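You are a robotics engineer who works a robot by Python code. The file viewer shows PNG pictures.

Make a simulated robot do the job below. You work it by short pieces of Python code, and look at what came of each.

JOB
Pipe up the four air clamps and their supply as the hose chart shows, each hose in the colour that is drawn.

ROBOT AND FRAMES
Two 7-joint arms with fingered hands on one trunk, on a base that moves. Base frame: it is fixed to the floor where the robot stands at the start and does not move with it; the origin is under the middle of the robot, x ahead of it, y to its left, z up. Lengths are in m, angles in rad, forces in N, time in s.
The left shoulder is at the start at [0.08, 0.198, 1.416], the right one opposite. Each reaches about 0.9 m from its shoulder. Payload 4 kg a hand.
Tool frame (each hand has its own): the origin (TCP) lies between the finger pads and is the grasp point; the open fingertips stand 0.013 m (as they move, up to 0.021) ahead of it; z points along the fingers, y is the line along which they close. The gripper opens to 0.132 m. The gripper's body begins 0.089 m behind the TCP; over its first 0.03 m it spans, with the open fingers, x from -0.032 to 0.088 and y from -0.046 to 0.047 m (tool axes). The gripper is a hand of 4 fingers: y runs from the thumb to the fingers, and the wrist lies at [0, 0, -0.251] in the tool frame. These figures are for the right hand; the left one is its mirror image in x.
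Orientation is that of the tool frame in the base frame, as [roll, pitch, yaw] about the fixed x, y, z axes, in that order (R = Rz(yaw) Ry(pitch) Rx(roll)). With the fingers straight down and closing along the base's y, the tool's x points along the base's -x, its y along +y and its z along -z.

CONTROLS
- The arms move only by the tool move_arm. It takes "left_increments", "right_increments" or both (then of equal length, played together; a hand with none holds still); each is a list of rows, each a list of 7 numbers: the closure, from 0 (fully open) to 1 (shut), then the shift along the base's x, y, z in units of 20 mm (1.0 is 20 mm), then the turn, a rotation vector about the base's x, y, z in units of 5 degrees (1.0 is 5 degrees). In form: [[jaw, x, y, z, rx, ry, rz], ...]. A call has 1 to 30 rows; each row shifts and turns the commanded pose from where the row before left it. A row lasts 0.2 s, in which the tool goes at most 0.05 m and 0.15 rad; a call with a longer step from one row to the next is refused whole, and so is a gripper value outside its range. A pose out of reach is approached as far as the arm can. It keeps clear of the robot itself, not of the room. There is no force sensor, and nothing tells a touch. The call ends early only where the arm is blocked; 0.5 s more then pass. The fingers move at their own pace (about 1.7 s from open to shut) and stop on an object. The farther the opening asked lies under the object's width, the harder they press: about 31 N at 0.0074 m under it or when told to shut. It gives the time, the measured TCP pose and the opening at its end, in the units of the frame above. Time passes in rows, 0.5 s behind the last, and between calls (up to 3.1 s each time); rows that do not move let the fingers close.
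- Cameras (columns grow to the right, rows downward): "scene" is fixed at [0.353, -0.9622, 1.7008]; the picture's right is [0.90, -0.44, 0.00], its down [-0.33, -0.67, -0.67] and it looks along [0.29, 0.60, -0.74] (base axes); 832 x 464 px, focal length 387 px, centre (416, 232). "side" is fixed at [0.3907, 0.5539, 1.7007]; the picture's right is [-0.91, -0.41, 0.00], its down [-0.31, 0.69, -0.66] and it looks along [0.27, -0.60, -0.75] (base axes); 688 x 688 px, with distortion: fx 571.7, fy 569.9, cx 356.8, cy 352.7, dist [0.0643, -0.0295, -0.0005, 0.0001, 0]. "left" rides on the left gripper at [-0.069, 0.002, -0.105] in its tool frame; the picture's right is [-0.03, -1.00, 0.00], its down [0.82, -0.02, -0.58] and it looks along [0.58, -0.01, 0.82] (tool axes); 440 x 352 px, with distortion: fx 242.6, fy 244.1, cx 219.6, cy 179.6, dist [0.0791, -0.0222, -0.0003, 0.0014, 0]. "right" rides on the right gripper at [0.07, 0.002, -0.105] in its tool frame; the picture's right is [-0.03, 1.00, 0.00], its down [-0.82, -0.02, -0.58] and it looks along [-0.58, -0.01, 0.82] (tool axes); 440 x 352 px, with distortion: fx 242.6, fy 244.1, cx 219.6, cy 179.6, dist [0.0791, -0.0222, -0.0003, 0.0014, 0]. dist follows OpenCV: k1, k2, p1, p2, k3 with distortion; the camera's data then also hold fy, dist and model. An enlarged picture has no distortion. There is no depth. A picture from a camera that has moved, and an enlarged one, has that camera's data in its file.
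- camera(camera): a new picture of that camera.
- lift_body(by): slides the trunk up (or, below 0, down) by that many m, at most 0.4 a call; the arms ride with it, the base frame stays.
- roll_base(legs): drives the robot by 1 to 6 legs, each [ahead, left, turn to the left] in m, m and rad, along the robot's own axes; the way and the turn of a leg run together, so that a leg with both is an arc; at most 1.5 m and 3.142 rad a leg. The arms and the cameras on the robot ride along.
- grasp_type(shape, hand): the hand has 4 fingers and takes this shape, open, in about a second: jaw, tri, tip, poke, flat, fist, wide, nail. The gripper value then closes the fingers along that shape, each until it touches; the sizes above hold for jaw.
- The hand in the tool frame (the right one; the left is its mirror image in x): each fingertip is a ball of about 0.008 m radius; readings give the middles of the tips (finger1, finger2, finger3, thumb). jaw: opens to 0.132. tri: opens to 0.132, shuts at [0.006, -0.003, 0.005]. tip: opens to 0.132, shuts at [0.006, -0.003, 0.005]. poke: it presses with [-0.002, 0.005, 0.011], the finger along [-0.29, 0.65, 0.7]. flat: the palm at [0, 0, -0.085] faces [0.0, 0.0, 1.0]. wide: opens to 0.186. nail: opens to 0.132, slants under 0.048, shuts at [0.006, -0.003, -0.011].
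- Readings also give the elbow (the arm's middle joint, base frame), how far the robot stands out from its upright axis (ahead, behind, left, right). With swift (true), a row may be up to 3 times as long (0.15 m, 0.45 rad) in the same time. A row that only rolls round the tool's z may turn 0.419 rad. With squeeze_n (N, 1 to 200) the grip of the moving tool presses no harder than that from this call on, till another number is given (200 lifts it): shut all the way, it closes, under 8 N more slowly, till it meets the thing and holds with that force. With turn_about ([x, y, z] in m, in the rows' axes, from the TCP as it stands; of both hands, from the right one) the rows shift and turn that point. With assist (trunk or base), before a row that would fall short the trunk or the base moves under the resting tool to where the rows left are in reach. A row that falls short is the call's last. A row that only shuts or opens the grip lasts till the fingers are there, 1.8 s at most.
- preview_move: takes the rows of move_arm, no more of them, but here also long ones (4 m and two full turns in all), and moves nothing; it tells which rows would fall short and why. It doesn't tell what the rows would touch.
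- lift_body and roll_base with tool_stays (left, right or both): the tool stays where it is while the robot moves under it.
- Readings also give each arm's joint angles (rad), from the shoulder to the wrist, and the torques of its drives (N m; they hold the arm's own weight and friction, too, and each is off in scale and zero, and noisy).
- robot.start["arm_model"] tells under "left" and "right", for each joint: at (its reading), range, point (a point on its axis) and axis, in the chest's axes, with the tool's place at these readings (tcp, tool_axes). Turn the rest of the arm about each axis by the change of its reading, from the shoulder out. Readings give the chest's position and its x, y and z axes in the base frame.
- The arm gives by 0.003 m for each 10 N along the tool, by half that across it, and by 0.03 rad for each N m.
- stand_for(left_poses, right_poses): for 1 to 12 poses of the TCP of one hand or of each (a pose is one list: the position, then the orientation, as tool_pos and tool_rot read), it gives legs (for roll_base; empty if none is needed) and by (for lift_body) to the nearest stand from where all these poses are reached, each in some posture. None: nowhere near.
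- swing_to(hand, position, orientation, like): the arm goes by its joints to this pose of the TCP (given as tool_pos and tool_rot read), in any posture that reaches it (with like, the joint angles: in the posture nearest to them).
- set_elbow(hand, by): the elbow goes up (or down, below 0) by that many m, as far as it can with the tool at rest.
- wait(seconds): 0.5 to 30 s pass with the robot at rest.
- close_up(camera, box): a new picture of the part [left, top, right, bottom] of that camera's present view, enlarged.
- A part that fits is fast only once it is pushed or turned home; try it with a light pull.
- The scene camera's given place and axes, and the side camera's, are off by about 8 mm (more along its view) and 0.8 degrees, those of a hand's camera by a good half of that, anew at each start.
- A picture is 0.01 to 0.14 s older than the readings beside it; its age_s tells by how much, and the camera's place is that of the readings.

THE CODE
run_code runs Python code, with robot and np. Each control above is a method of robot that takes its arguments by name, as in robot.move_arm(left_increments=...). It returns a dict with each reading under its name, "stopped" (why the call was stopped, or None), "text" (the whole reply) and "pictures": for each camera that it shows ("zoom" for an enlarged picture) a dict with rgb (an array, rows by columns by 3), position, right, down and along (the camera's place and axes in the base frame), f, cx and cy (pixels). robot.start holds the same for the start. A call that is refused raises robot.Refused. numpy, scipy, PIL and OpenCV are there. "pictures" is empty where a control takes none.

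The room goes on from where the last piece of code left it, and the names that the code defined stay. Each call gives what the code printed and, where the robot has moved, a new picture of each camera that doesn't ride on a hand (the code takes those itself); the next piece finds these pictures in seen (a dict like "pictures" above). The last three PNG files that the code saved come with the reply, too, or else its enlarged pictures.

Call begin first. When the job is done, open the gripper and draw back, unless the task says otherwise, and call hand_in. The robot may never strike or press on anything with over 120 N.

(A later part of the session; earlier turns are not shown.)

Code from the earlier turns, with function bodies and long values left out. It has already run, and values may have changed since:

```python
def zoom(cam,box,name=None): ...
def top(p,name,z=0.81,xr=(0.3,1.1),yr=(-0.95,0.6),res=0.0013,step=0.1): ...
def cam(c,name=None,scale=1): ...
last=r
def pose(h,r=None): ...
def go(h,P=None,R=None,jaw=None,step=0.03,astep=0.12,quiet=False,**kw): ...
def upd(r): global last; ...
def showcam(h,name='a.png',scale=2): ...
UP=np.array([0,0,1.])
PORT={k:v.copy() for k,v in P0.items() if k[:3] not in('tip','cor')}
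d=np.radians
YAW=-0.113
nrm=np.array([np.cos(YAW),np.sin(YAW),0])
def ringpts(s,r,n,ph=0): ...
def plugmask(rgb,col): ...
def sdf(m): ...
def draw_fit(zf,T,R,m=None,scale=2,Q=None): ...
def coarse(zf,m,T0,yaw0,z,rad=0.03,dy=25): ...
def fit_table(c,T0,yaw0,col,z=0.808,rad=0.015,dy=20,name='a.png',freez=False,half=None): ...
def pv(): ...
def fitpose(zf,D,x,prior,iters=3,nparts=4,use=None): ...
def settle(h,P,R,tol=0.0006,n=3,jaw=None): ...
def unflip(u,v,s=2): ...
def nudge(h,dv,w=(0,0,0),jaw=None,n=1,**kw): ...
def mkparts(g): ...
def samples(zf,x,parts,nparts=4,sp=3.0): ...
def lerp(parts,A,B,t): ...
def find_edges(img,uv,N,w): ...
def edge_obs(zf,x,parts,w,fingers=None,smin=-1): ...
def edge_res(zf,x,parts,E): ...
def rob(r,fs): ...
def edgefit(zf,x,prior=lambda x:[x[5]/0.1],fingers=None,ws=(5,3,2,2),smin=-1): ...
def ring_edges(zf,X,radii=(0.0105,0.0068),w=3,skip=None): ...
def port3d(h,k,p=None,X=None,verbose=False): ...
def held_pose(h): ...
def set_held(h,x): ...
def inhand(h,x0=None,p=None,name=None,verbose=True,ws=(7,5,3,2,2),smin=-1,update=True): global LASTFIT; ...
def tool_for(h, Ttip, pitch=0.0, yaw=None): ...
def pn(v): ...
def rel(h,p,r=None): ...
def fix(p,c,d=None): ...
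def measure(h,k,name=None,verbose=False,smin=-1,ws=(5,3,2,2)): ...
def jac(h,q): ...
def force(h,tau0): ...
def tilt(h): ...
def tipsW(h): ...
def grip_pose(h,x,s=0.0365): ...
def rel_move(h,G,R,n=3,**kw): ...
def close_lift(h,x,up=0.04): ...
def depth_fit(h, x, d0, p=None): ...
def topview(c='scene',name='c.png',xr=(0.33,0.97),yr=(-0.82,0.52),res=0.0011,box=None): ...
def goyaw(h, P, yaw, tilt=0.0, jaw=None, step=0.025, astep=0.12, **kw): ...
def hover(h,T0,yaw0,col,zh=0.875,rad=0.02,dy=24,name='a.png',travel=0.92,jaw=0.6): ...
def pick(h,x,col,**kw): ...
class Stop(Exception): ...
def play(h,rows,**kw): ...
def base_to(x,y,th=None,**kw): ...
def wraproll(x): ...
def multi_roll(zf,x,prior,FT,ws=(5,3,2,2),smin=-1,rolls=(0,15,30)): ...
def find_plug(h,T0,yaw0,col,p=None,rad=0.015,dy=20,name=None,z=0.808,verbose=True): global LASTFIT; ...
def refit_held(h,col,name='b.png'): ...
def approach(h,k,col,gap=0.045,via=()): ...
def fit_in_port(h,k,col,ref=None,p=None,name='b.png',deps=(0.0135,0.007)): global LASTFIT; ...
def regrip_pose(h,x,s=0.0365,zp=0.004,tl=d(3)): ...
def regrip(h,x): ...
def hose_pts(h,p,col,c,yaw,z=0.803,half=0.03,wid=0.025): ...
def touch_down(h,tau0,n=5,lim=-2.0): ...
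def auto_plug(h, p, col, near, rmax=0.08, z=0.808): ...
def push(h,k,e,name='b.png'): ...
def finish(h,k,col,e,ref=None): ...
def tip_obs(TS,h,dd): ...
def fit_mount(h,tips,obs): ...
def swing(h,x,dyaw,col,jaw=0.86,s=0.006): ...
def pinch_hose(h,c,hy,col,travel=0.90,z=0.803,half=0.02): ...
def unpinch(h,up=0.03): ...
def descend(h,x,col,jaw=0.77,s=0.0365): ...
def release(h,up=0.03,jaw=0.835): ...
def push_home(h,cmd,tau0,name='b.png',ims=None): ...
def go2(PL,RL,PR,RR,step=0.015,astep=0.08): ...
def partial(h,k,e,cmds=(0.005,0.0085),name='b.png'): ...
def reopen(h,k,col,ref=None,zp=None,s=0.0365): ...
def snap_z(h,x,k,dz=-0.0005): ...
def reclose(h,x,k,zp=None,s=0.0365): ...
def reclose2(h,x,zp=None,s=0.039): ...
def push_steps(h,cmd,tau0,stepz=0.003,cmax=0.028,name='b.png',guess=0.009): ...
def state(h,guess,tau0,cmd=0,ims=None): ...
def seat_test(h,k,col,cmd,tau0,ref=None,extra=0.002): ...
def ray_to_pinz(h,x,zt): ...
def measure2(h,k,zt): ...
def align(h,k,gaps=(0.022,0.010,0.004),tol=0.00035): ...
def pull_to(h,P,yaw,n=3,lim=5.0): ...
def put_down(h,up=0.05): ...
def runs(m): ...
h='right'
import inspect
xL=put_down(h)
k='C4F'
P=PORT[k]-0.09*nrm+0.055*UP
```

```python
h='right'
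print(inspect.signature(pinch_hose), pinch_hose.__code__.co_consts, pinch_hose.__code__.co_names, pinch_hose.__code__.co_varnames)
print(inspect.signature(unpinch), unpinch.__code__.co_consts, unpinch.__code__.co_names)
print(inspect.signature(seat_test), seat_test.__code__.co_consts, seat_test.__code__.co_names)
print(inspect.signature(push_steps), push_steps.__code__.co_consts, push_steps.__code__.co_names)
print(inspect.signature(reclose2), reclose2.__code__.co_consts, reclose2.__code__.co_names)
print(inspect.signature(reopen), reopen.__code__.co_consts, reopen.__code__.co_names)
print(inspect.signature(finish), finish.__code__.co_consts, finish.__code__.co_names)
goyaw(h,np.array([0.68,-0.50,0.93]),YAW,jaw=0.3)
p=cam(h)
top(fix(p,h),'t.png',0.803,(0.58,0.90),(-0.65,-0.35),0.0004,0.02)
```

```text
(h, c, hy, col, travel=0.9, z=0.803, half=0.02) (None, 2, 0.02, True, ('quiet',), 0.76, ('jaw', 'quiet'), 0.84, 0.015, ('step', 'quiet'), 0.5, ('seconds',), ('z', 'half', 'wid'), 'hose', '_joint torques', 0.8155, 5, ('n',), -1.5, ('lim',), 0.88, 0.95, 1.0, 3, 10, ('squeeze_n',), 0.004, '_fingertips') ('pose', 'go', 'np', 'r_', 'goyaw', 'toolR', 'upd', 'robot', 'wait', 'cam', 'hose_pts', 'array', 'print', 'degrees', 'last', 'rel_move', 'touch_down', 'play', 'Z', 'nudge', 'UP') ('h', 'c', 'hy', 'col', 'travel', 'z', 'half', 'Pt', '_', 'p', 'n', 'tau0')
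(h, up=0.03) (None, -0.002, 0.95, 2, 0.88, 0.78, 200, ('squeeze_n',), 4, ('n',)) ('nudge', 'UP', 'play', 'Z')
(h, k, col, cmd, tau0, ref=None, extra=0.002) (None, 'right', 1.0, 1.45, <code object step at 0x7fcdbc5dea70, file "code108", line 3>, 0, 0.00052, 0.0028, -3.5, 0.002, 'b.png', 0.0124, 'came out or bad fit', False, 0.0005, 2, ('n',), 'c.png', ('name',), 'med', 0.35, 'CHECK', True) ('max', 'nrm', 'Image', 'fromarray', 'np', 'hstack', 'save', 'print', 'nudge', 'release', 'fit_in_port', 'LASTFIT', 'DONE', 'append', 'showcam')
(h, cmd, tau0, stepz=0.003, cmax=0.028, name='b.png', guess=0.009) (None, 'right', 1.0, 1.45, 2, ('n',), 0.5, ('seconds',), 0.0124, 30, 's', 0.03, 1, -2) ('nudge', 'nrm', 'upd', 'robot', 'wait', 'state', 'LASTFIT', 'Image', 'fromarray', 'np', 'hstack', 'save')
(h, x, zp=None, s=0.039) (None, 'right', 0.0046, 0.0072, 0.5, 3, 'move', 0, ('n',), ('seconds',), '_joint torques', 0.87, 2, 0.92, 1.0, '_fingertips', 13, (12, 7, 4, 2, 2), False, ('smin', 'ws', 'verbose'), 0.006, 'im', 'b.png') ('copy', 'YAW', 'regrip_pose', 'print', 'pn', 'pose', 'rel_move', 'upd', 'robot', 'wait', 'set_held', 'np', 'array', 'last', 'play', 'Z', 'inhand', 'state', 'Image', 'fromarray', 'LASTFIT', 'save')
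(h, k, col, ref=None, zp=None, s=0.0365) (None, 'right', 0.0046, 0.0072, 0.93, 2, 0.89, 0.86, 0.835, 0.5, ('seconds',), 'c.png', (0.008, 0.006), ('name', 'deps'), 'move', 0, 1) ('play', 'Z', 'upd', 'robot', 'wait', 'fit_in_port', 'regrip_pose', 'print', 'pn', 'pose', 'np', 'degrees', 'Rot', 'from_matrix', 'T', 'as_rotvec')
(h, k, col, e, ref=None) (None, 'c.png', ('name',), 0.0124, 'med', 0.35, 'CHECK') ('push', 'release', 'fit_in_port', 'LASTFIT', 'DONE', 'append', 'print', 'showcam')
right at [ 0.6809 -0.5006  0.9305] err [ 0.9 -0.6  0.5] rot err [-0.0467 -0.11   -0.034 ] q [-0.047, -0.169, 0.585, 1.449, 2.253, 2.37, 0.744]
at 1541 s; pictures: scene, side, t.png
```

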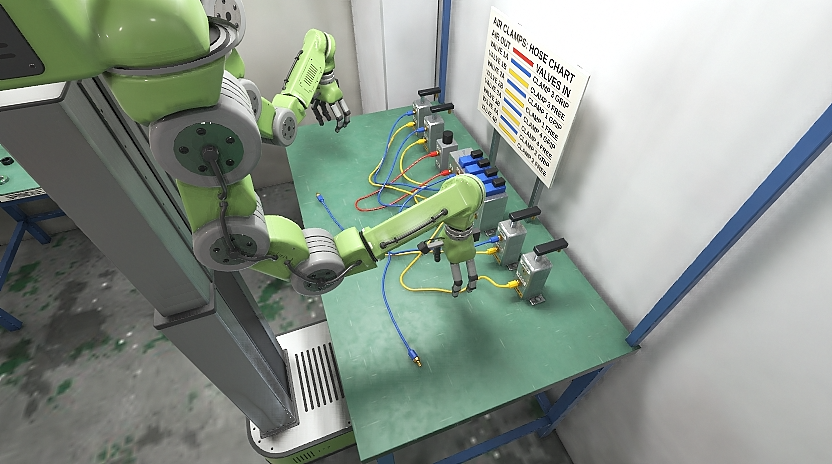

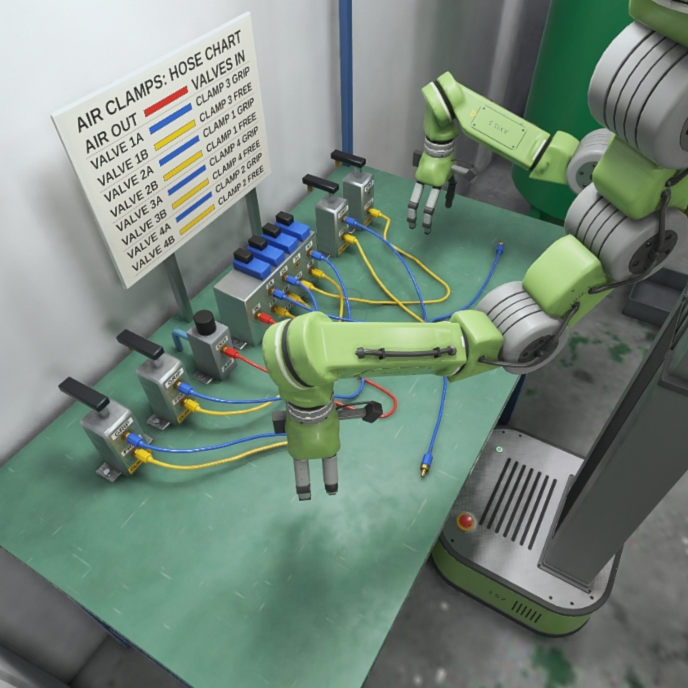

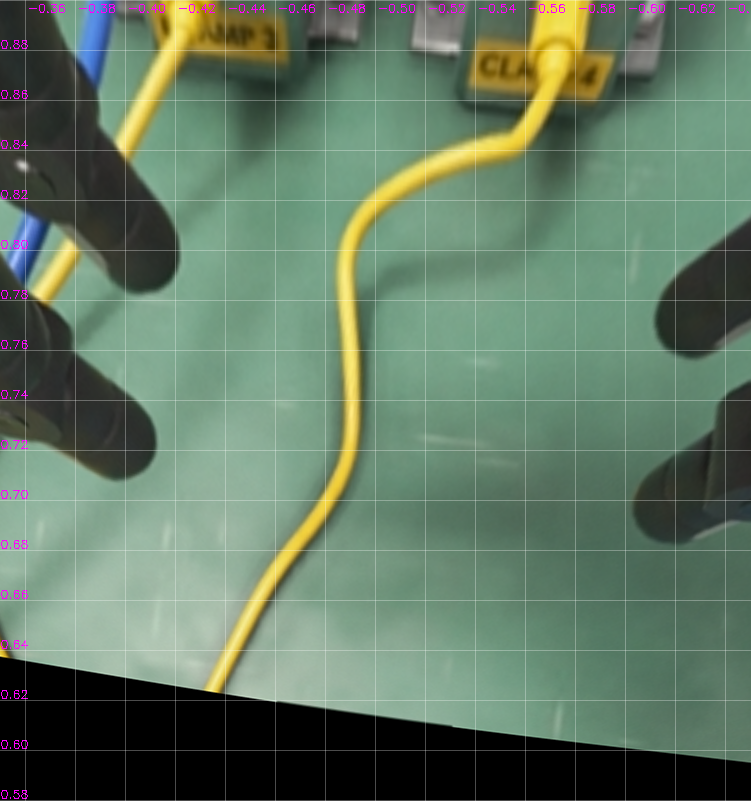

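```python
r=pinch_hose(h,np.array([0.685,-0.468]),d(-38),'yellow')
print(r, pose(h)[0])
showcam(h,'c.png')
```

```text
hose [ 0.6826 -0.4711  0.803 ] -35.61281795167697 21
touch [ 1.8 -0.1 -4.7] [ 0.6824 -0.4701  0.8147]
[[0.0174, 0.0099, 0.0073], [-0.0178, 0.0061, 0.0063], [-0.0184, -0.0077, 0.0075], [0.019, -0.0072, 0.0075]]
None [ 0.6817 -0.4707  0.8187]
at 1550 s; pictures: scene, side, c.png
```

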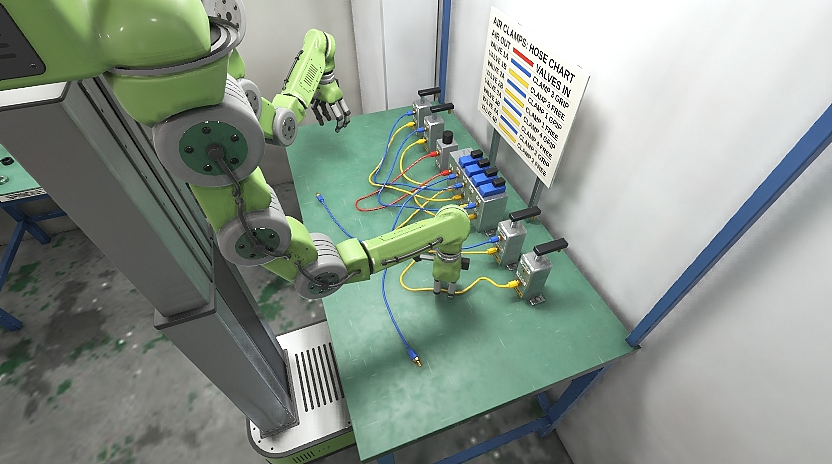

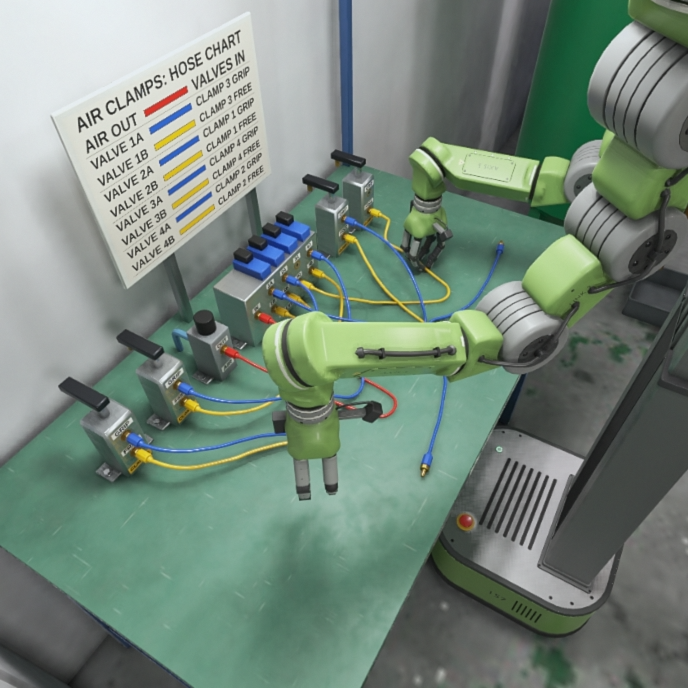

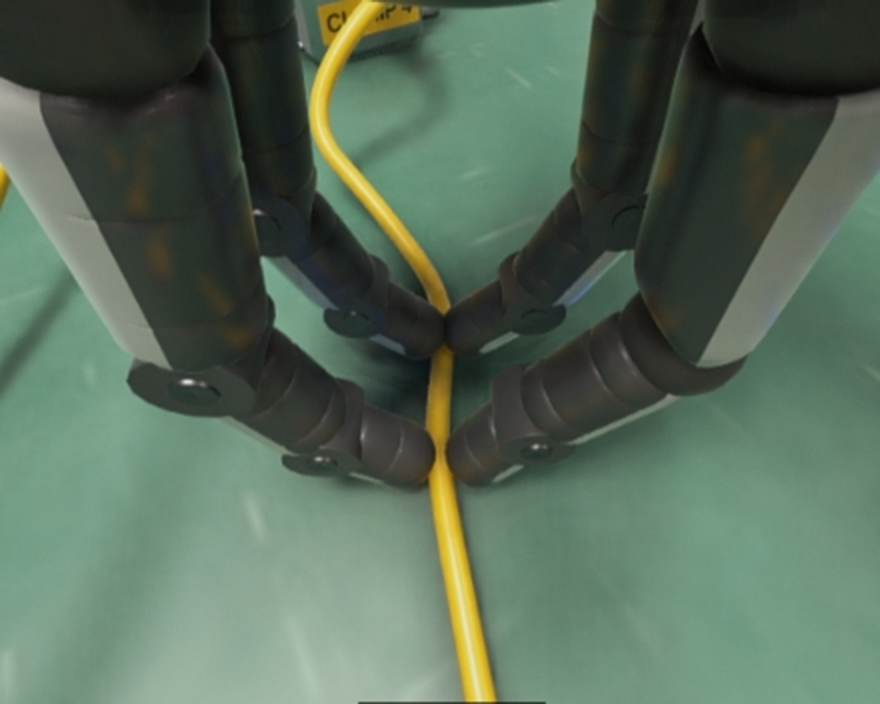

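```python
nudge(h,0.012*UP,n=3)
print(pose(h)[0], last[h+'_fingertips'])
showcam(h,'c.png')
zoom('scene',(390,250,540,330),'z.png')
```

```text
[ 0.6811 -0.4701  0.8309] [[0.0174, 0.0099, 0.0073], [-0.0178, 0.0061, 0.0063], [-0.0184, -0.0077, 0.0075], [0.019, -0.0072, 0.0075]]
at 1551 s; pictures: scene, side, c.png, z.png
```

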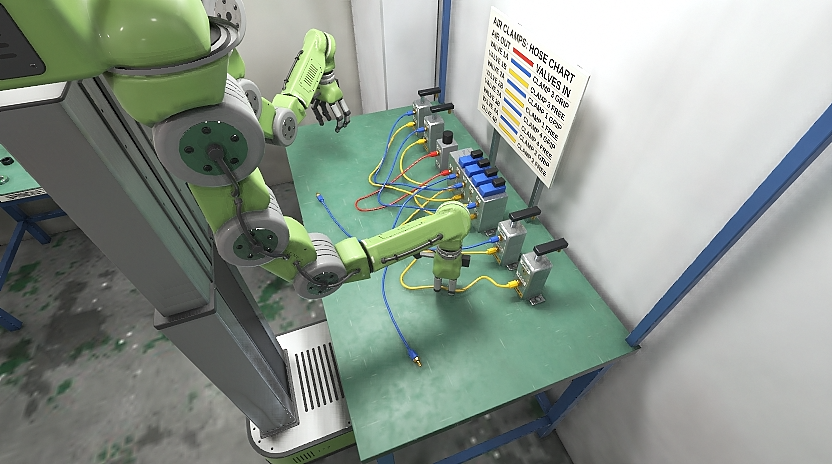

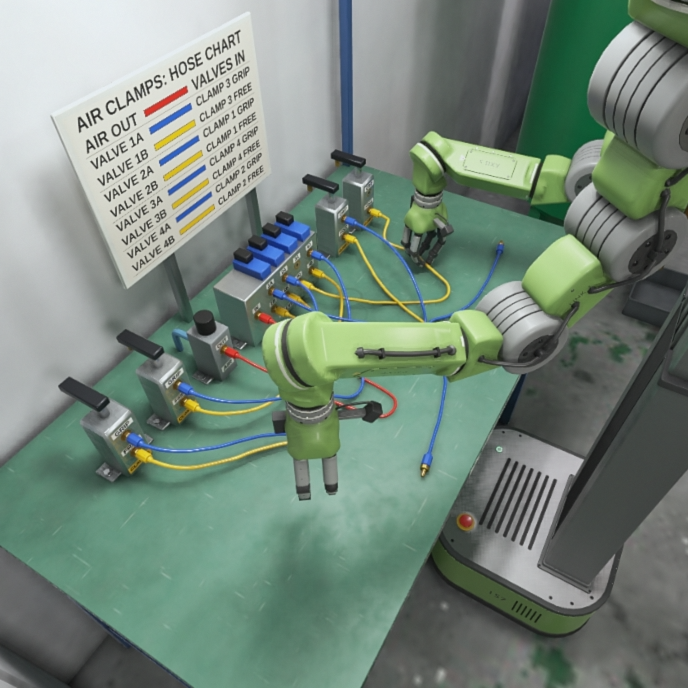

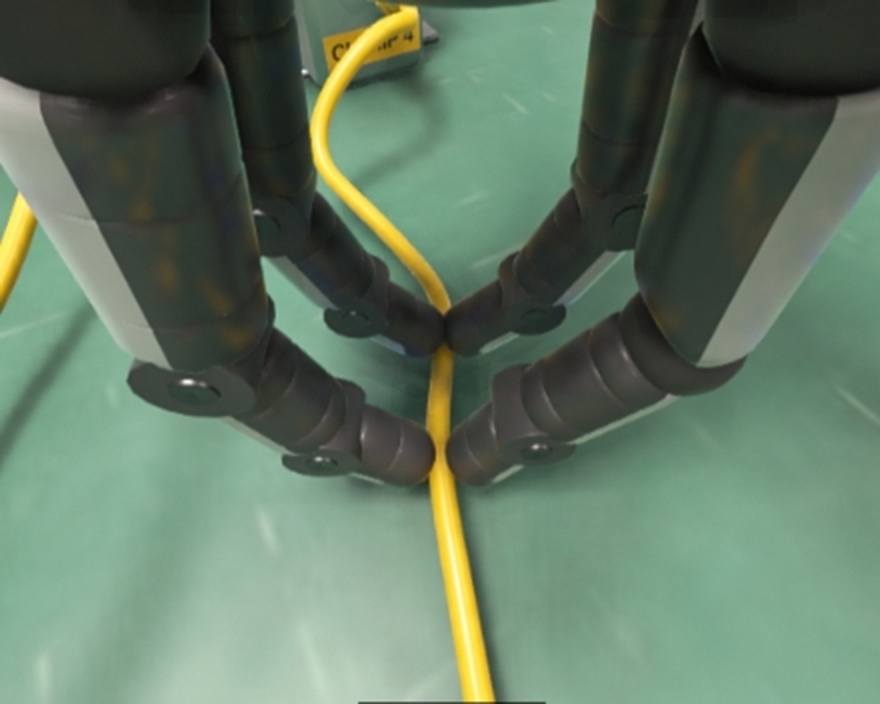

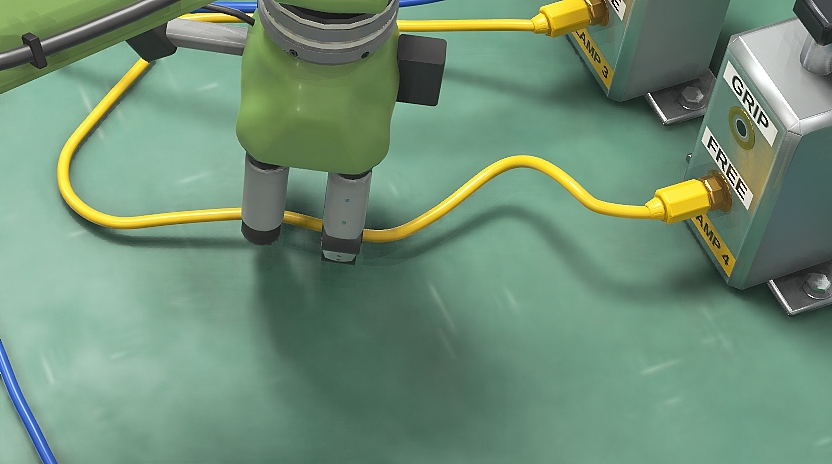

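```python
TAU=[np.array(last[h+'_joint torques'])]
pull_to(h,np.array([0.660,-0.50,0.84]),d(-22),n=3,lim=4.0)
pull_to(h,np.array([0.650,-0.535,0.845]),d(-8),n=3,lim=4.0)
showcam(h,'c.png')
zoom('scene',(390,250,540,330),'z.png')
```

```text
[ 0.676 -0.481  0.834] F [ 0.1 -0.3 -0.2]
[ 0.666 -0.49   0.837] F [-0.5 -0.4 -0.4]
[ 0.661 -0.5    0.84 ] F [-0.2 -0.4 -1.1]
[ 0.656 -0.511  0.84 ] F [-1.  -0.5 -0. ]
[ 0.655 -0.523  0.845] F [-0.4 -0.6 -1.3]
[ 0.65  -0.534  0.843] F [-1.3 -0.8 -0.6]
at 1556 s; pictures: scene, side, c.png, z.png
```

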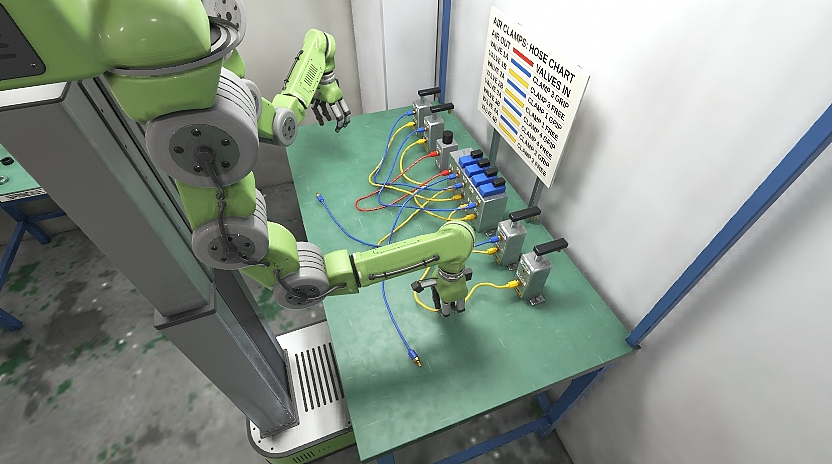

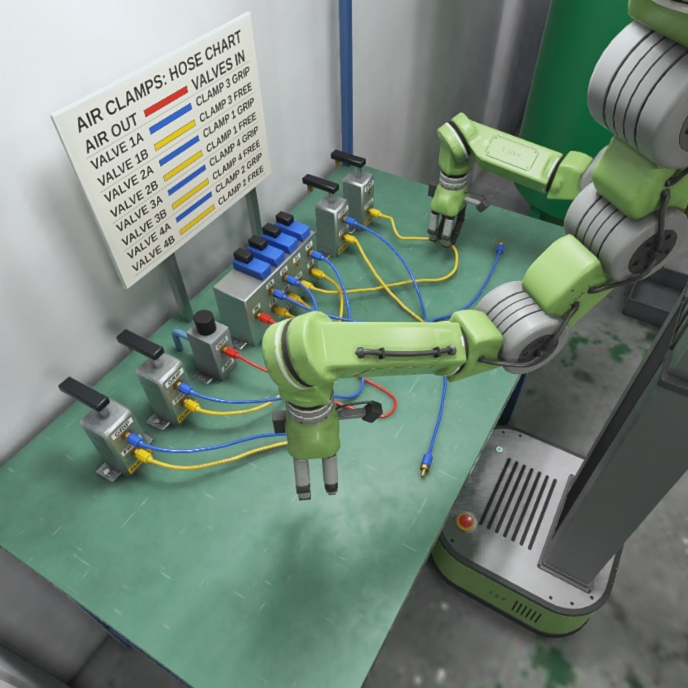

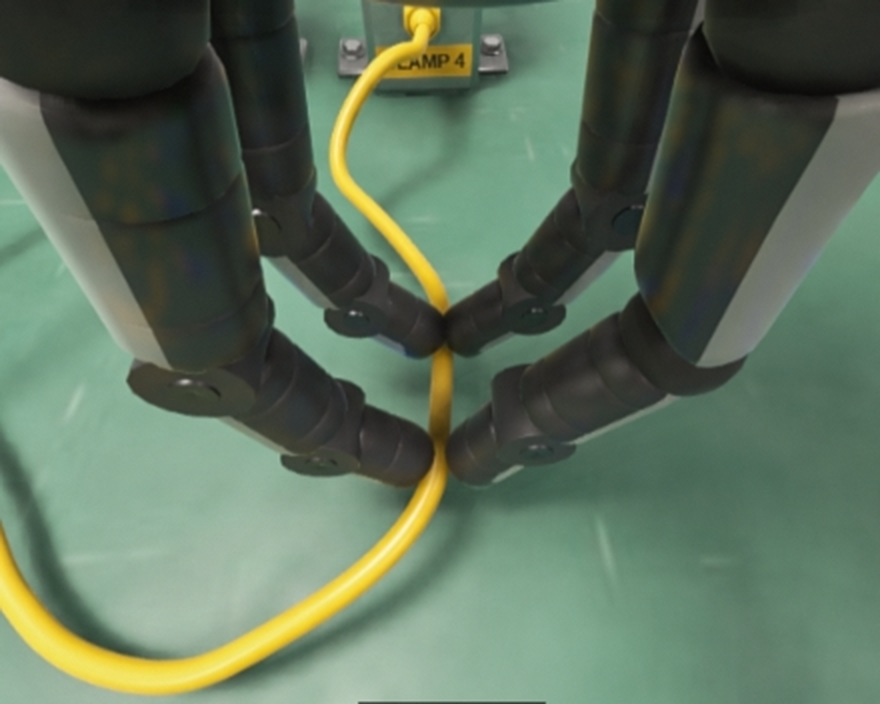

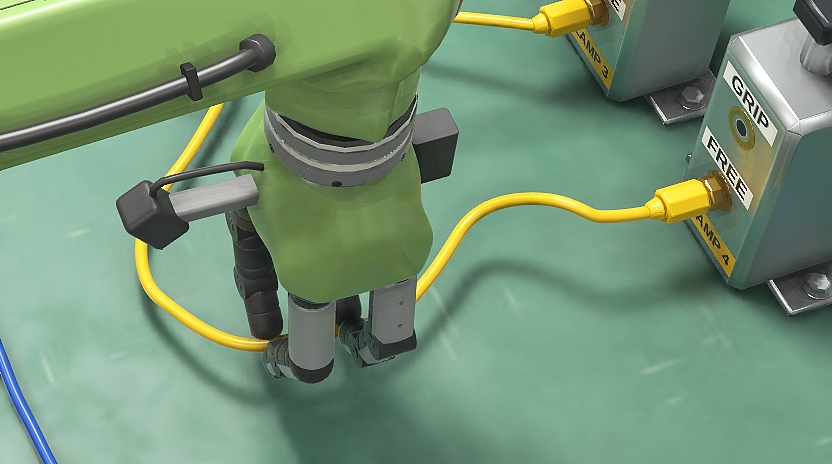

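```python
TAU=[np.array(last[h+'_joint torques'])]
for i in range(7):
    nudge(h,-0.004*nrm+0.0012*UP,n=2)
    F=force(h,TAU[0]); print(np.round(pose(h)[0],4), np.round(F,1))
    if np.dot(np.array(F)[:3],nrm)>3.0 or np.linalg.norm(np.array(F)[:2])>3.5: break
showcam(h,'c.png')
zoom('scene',(390,250,540,330),'z.png')
```

```text
[ 0.6458 -0.5338  0.8459] [ 0.2 -0.1 -0. ]
[ 0.642  -0.5342  0.8459] [-0.3  0.   0.3]
[ 0.6379 -0.5338  0.8483] [-0.1  0.1 -0.4]
[ 0.6352 -0.5332  0.8475] [-0.3  0.1 -0.5]
[ 0.6289 -0.5336  0.8494] [-0.2  0.4 -2.3]
[ 0.6262 -0.5323  0.8512] [-1.9  0.1 -0.6]
[ 0.6238 -0.5319  0.8544] [-4.4  0.1  0.2]
at 1561 s; pictures: scene, side, c.png, z.png
```

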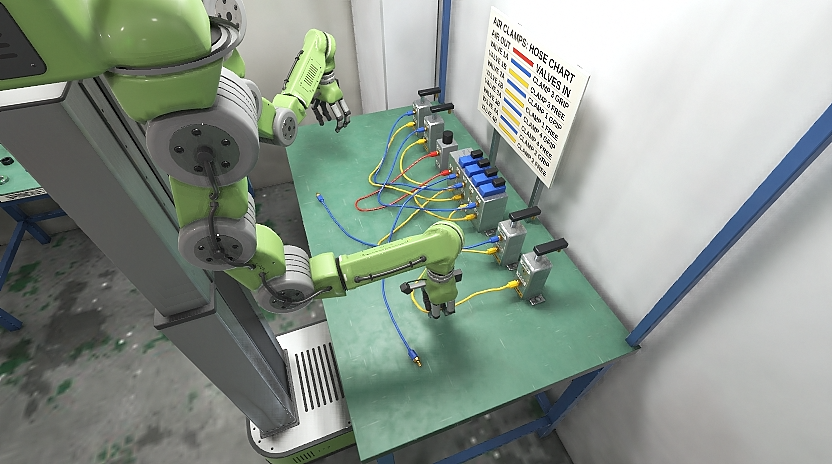

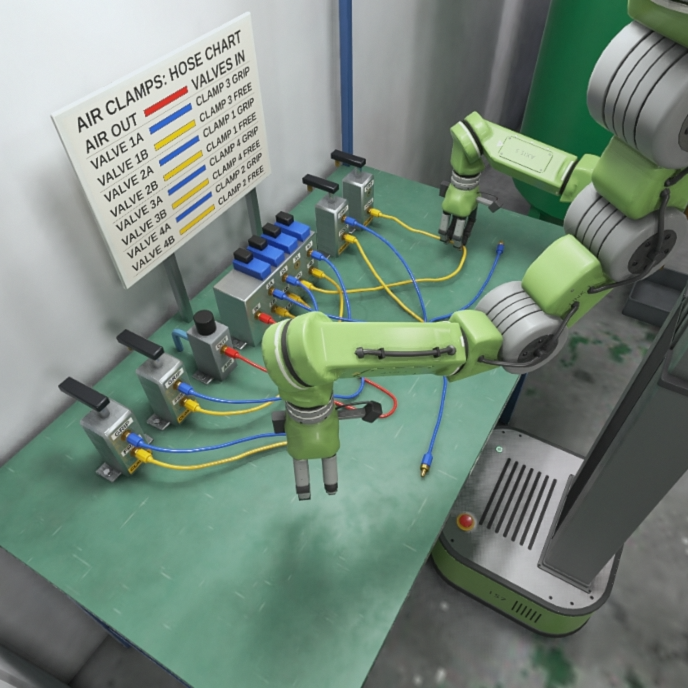

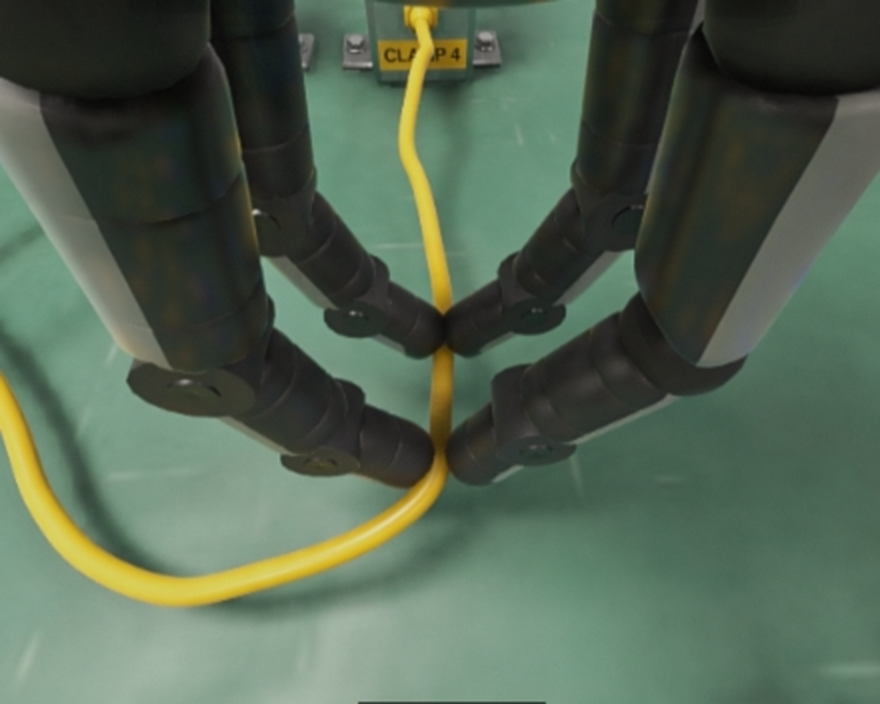

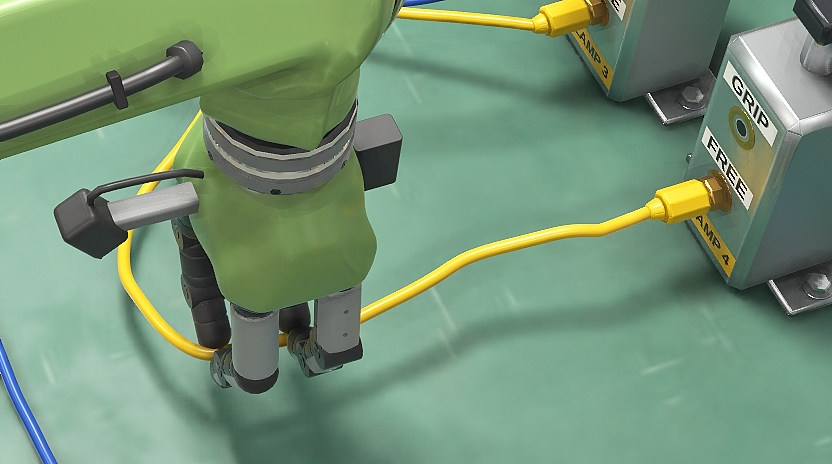

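```python
nudge(h,0.005*nrm-0.003*UP,n=2)
pull_to(h,np.array([0.640,-0.50,0.822]),d(-24),n=3,lim=4.0)
unpinch(h)
goyaw(h,np.array([0.66,-0.51,0.90]),YAW,jaw=0.6)
P=PORT['C4F']-0.09*nrm+0.055*UP
goyaw('right',P,YAW,step=0.012)
print(fit_in_port('right','C4F','yellow',None,name='b.png'))
goyaw('right',np.array([0.66,-0.58,0.93]),d(-45))
topview('scene','t.png',(0.36,1.0),(-0.80,0.1),0.001,(290,150,600,430))
```

```text
[ 0.632 -0.522  0.842] F [-0.7  0.4 -1.5]
[ 0.635 -0.511  0.83 ] F [-0.5  0.9 -1.4]
[ 0.641 -0.502  0.822] F [-1.6  1.  -0.3]
right at [ 0.6598 -0.5095  0.8991] err [-0.2  0.5 -0.9] rot err [ 0.0972  0.0465 -0.2059] q [-0.019, -0.194, 0.48, 1.511, 2.335, 2.255, 0.799]
right at [ 0.7665 -0.5502  0.9037] err [0.4258 0.3492 0.3989] rot err [ 0.2307  0.2041 -0.2063] q [0.052, 0.225, 0.349, 1.136, 2.417, 2.119, 0.81]
C4F in port [13.46  0.9   2.97] yaw -1.4 pitch -0.1 roll 1.1 depth 12.90 sc 0.29 med 0.13 n 128
(array([ 0.869 , -0.5613,  0.8513, -0.1367, -0.0024,  0.0188]), np.float64(0.012900669511217452))
right at [ 0.6606 -0.5819  0.9302] err [ 0.6 -1.9  0.2] rot err [-0.4292  0.023   0.2745] q [0.169, -0.154, 0.508, 1.529, 2.22, 2.405, 1.169]
at 1573 s; pictures: scene, side, b.png, t.png
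```

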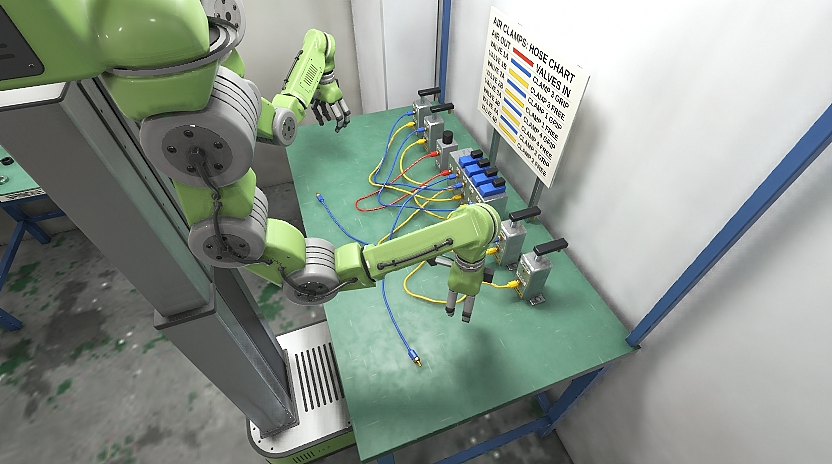

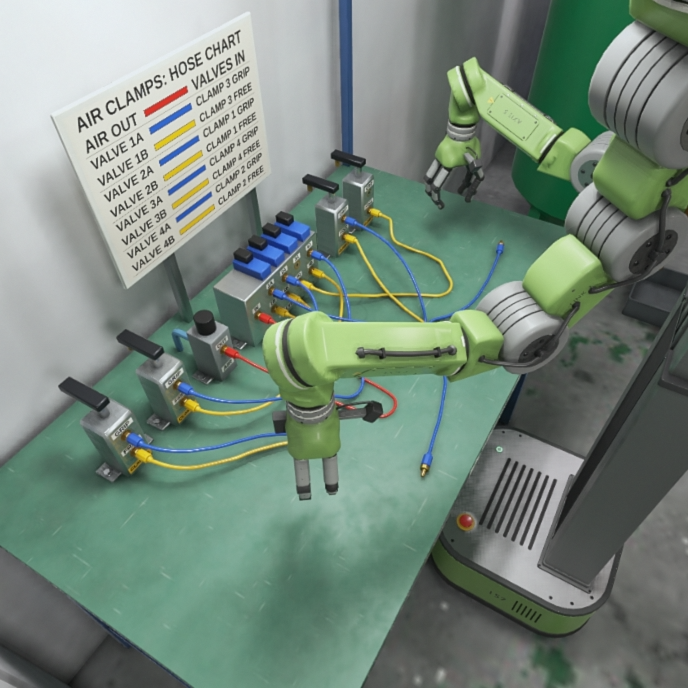

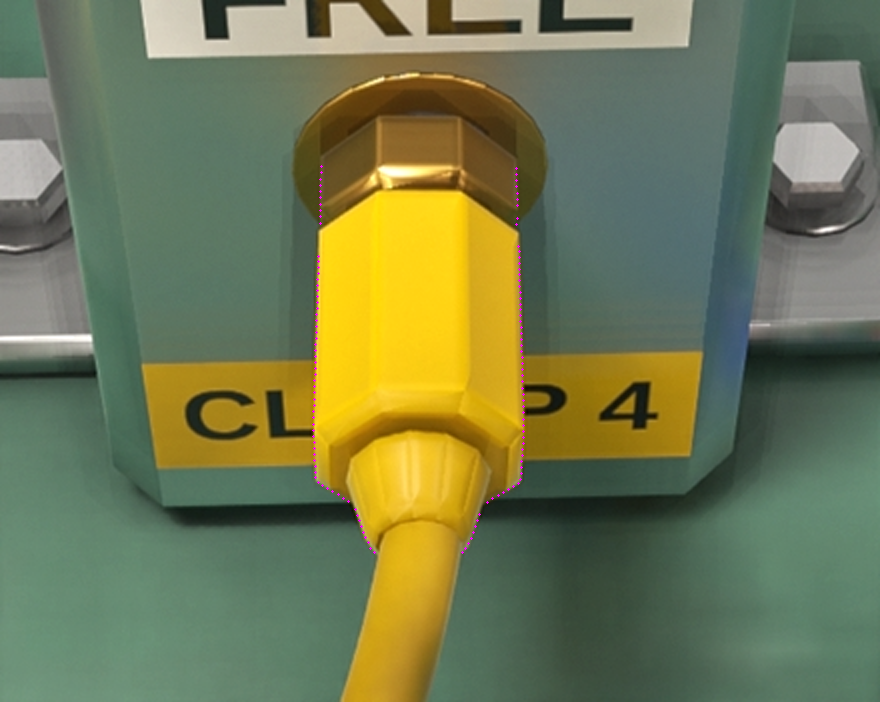

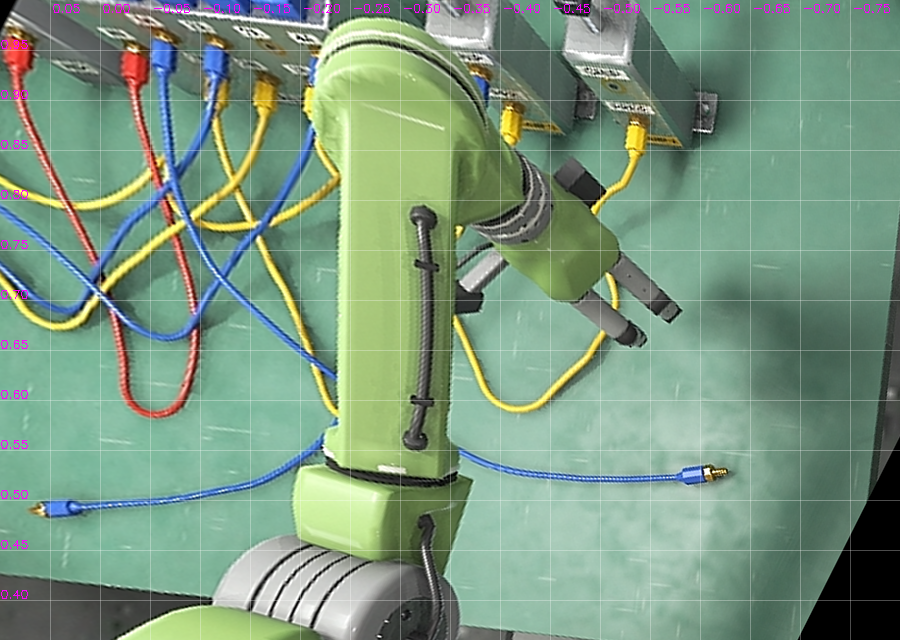

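```python
import dis
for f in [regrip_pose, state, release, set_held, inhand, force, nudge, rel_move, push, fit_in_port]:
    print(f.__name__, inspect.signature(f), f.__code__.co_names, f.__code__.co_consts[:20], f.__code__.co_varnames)
def show(f):
    out=[]
    for i in dis.get_instructions(f):
        if i.starts_line: out.append('\n')
        if i.opname.startswith(('LOAD','STORE','BINARY','COMPARE','RETURN','UNARY')): out.append((i.opname[:1] if i.opname.startswith(('STORE','RETURN')) else '')+(':' if i.opname.startswith('STORE') else '')+str(i.argrepr)+' ')
    print(''.join(out))
show(reclose2); show(regrip_pose); show(seat_test); show(release); show(state)
```

```text
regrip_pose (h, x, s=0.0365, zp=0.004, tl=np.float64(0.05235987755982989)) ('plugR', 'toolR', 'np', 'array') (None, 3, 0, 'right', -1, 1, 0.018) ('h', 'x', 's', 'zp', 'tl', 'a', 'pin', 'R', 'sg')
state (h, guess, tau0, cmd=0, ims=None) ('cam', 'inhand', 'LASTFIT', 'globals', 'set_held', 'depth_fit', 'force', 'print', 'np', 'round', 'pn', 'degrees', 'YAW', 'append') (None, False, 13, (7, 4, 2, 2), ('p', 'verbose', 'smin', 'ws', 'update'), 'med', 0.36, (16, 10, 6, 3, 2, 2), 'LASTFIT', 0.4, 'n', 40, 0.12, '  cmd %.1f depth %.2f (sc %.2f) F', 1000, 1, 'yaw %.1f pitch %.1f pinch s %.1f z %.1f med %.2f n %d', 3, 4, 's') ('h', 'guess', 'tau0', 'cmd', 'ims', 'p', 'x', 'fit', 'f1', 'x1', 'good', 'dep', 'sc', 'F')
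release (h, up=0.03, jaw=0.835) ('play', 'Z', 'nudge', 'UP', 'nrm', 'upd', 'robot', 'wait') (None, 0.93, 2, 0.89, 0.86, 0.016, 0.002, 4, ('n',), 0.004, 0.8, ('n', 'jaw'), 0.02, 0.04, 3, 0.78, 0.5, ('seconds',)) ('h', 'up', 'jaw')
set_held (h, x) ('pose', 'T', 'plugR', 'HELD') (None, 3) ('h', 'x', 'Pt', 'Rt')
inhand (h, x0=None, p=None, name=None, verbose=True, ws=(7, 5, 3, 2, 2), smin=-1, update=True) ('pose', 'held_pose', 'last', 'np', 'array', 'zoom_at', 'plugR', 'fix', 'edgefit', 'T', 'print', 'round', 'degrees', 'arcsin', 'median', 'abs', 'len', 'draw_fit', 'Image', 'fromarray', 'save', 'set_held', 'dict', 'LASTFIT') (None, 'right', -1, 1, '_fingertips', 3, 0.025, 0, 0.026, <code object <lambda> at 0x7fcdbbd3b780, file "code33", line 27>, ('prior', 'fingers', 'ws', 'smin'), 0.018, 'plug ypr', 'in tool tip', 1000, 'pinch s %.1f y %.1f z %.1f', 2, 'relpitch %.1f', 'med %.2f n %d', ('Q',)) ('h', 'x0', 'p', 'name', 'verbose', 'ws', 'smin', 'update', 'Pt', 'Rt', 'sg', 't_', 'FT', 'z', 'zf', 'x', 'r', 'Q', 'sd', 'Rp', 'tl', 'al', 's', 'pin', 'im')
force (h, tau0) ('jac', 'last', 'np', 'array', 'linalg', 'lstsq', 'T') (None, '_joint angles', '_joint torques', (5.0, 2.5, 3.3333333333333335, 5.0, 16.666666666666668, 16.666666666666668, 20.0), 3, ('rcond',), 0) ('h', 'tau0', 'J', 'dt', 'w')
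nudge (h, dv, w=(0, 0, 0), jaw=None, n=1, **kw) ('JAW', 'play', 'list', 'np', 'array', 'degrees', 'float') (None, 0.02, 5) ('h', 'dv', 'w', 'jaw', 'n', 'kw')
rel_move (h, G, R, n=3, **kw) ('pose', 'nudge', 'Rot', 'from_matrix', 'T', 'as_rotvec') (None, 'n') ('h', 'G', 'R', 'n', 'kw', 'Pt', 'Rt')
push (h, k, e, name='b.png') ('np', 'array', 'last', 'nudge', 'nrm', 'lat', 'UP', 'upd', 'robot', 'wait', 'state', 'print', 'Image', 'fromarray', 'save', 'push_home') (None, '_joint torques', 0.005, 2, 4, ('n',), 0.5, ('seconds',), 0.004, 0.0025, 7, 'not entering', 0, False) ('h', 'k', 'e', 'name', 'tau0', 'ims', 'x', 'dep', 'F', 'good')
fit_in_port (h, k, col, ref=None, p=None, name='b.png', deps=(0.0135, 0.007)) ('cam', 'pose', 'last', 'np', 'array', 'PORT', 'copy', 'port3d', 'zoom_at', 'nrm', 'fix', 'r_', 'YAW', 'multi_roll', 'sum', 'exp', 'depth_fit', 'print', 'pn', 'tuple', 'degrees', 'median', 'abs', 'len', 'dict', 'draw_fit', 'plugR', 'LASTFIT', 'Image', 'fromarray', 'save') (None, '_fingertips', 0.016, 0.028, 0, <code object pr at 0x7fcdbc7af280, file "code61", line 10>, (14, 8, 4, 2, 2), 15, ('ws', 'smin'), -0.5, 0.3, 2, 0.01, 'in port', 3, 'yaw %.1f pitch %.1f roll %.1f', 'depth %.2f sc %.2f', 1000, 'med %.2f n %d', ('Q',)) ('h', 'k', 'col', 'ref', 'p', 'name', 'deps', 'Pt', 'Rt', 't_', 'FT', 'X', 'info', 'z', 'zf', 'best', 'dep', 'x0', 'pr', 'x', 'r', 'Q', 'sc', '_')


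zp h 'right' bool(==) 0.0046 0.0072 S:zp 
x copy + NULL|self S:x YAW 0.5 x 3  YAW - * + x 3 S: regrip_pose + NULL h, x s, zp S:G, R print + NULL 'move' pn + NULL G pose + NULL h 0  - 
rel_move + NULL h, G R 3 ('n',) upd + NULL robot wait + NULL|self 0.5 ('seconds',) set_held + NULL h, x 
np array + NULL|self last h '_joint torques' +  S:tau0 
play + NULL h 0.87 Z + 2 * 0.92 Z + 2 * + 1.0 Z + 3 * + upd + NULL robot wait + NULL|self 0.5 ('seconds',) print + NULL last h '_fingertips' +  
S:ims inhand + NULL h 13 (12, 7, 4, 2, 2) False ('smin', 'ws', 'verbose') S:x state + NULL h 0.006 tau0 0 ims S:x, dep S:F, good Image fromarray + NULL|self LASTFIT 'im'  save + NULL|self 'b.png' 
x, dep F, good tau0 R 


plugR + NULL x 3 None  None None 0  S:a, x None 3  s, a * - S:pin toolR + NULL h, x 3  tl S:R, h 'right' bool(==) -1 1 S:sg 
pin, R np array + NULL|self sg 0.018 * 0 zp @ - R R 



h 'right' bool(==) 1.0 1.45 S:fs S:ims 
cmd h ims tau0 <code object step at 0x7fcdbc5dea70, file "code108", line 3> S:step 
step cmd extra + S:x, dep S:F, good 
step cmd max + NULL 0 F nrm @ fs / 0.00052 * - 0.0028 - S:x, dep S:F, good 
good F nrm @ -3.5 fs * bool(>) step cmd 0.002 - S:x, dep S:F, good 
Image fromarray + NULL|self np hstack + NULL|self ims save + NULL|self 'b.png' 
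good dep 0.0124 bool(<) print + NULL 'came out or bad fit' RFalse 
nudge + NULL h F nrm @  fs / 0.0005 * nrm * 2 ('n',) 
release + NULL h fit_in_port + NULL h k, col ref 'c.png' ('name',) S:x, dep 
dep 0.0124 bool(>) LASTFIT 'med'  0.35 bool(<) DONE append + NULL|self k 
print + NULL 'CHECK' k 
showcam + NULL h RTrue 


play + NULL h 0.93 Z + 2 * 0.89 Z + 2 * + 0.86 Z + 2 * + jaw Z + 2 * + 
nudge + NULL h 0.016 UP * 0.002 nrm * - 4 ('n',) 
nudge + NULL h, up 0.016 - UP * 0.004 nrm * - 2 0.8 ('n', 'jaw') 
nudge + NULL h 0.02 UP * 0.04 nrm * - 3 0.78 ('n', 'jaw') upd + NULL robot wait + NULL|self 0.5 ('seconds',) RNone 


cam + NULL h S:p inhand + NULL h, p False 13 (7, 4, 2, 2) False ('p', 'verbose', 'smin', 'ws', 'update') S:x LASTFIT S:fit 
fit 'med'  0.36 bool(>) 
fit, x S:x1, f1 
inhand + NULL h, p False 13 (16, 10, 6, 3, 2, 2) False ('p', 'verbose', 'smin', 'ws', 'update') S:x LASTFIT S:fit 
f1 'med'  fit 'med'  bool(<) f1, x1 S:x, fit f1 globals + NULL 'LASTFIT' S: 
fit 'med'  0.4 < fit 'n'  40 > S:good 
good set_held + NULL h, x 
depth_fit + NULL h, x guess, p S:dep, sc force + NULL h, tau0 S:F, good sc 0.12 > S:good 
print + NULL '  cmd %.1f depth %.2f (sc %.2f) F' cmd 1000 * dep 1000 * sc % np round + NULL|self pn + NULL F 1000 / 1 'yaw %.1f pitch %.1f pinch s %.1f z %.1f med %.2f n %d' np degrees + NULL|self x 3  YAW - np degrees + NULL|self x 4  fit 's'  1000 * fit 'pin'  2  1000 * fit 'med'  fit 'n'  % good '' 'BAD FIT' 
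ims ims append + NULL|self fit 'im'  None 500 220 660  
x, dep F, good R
at 1573 s; pictures: none, as the robot has not moved
```

```python
h='right';k='C4F'
goyaw(h,np.array([0.72,-0.55,0.92]),YAW,jaw=0.78)
x=np.array([0.869,-0.5613,0.850,YAW,0,0])
G,R=regrip_pose(h,x,0.0365,0.0046)
print(G)
go(h,G+0.05*UP-0.02*nrm,R,jaw=0.78,step=0.012)
go(h,G+0.02*UP,R,step=0.008)
upd(robot.wait(seconds=0.5))
x,dep=fit_in_port(h,k,'yellow',None,name='b.png')
showcam(h,'c.png')
```

```text
right at [ 0.7199 -0.5479  0.9181] err [-0.1  2.1 -1.9] rot err [0.0723 0.3378 0.0805] q [0.059, 0.019, 0.476, 1.311, 2.318, 2.274, 0.7]
[ 0.8146 -0.5551  0.8537]
right at [ 0.795  -0.5538  0.9041] err [ 0.2396 -0.925   0.4484] rot err [ 0.1112 -0.3377  0.0888] q [0.051, 0.284, 0.311, 1.105, 2.48, 2.009, 0.866]
right at [ 0.8152 -0.555   0.8732] err [ 0.5671  0.1302 -0.4516] rot err [0.213  0.0544 0.0913] q [0.047, 0.422, 0.192, 0.949, 2.571, 1.829, 0.96]
C4F in port [15.12  1.24  0.38] yaw -1.5 pitch 1.3 roll 6.1 depth 12.62 sc 0.30 med 0.15 n 132
at 1579 s; pictures: scene, side, b.png, c.png
```

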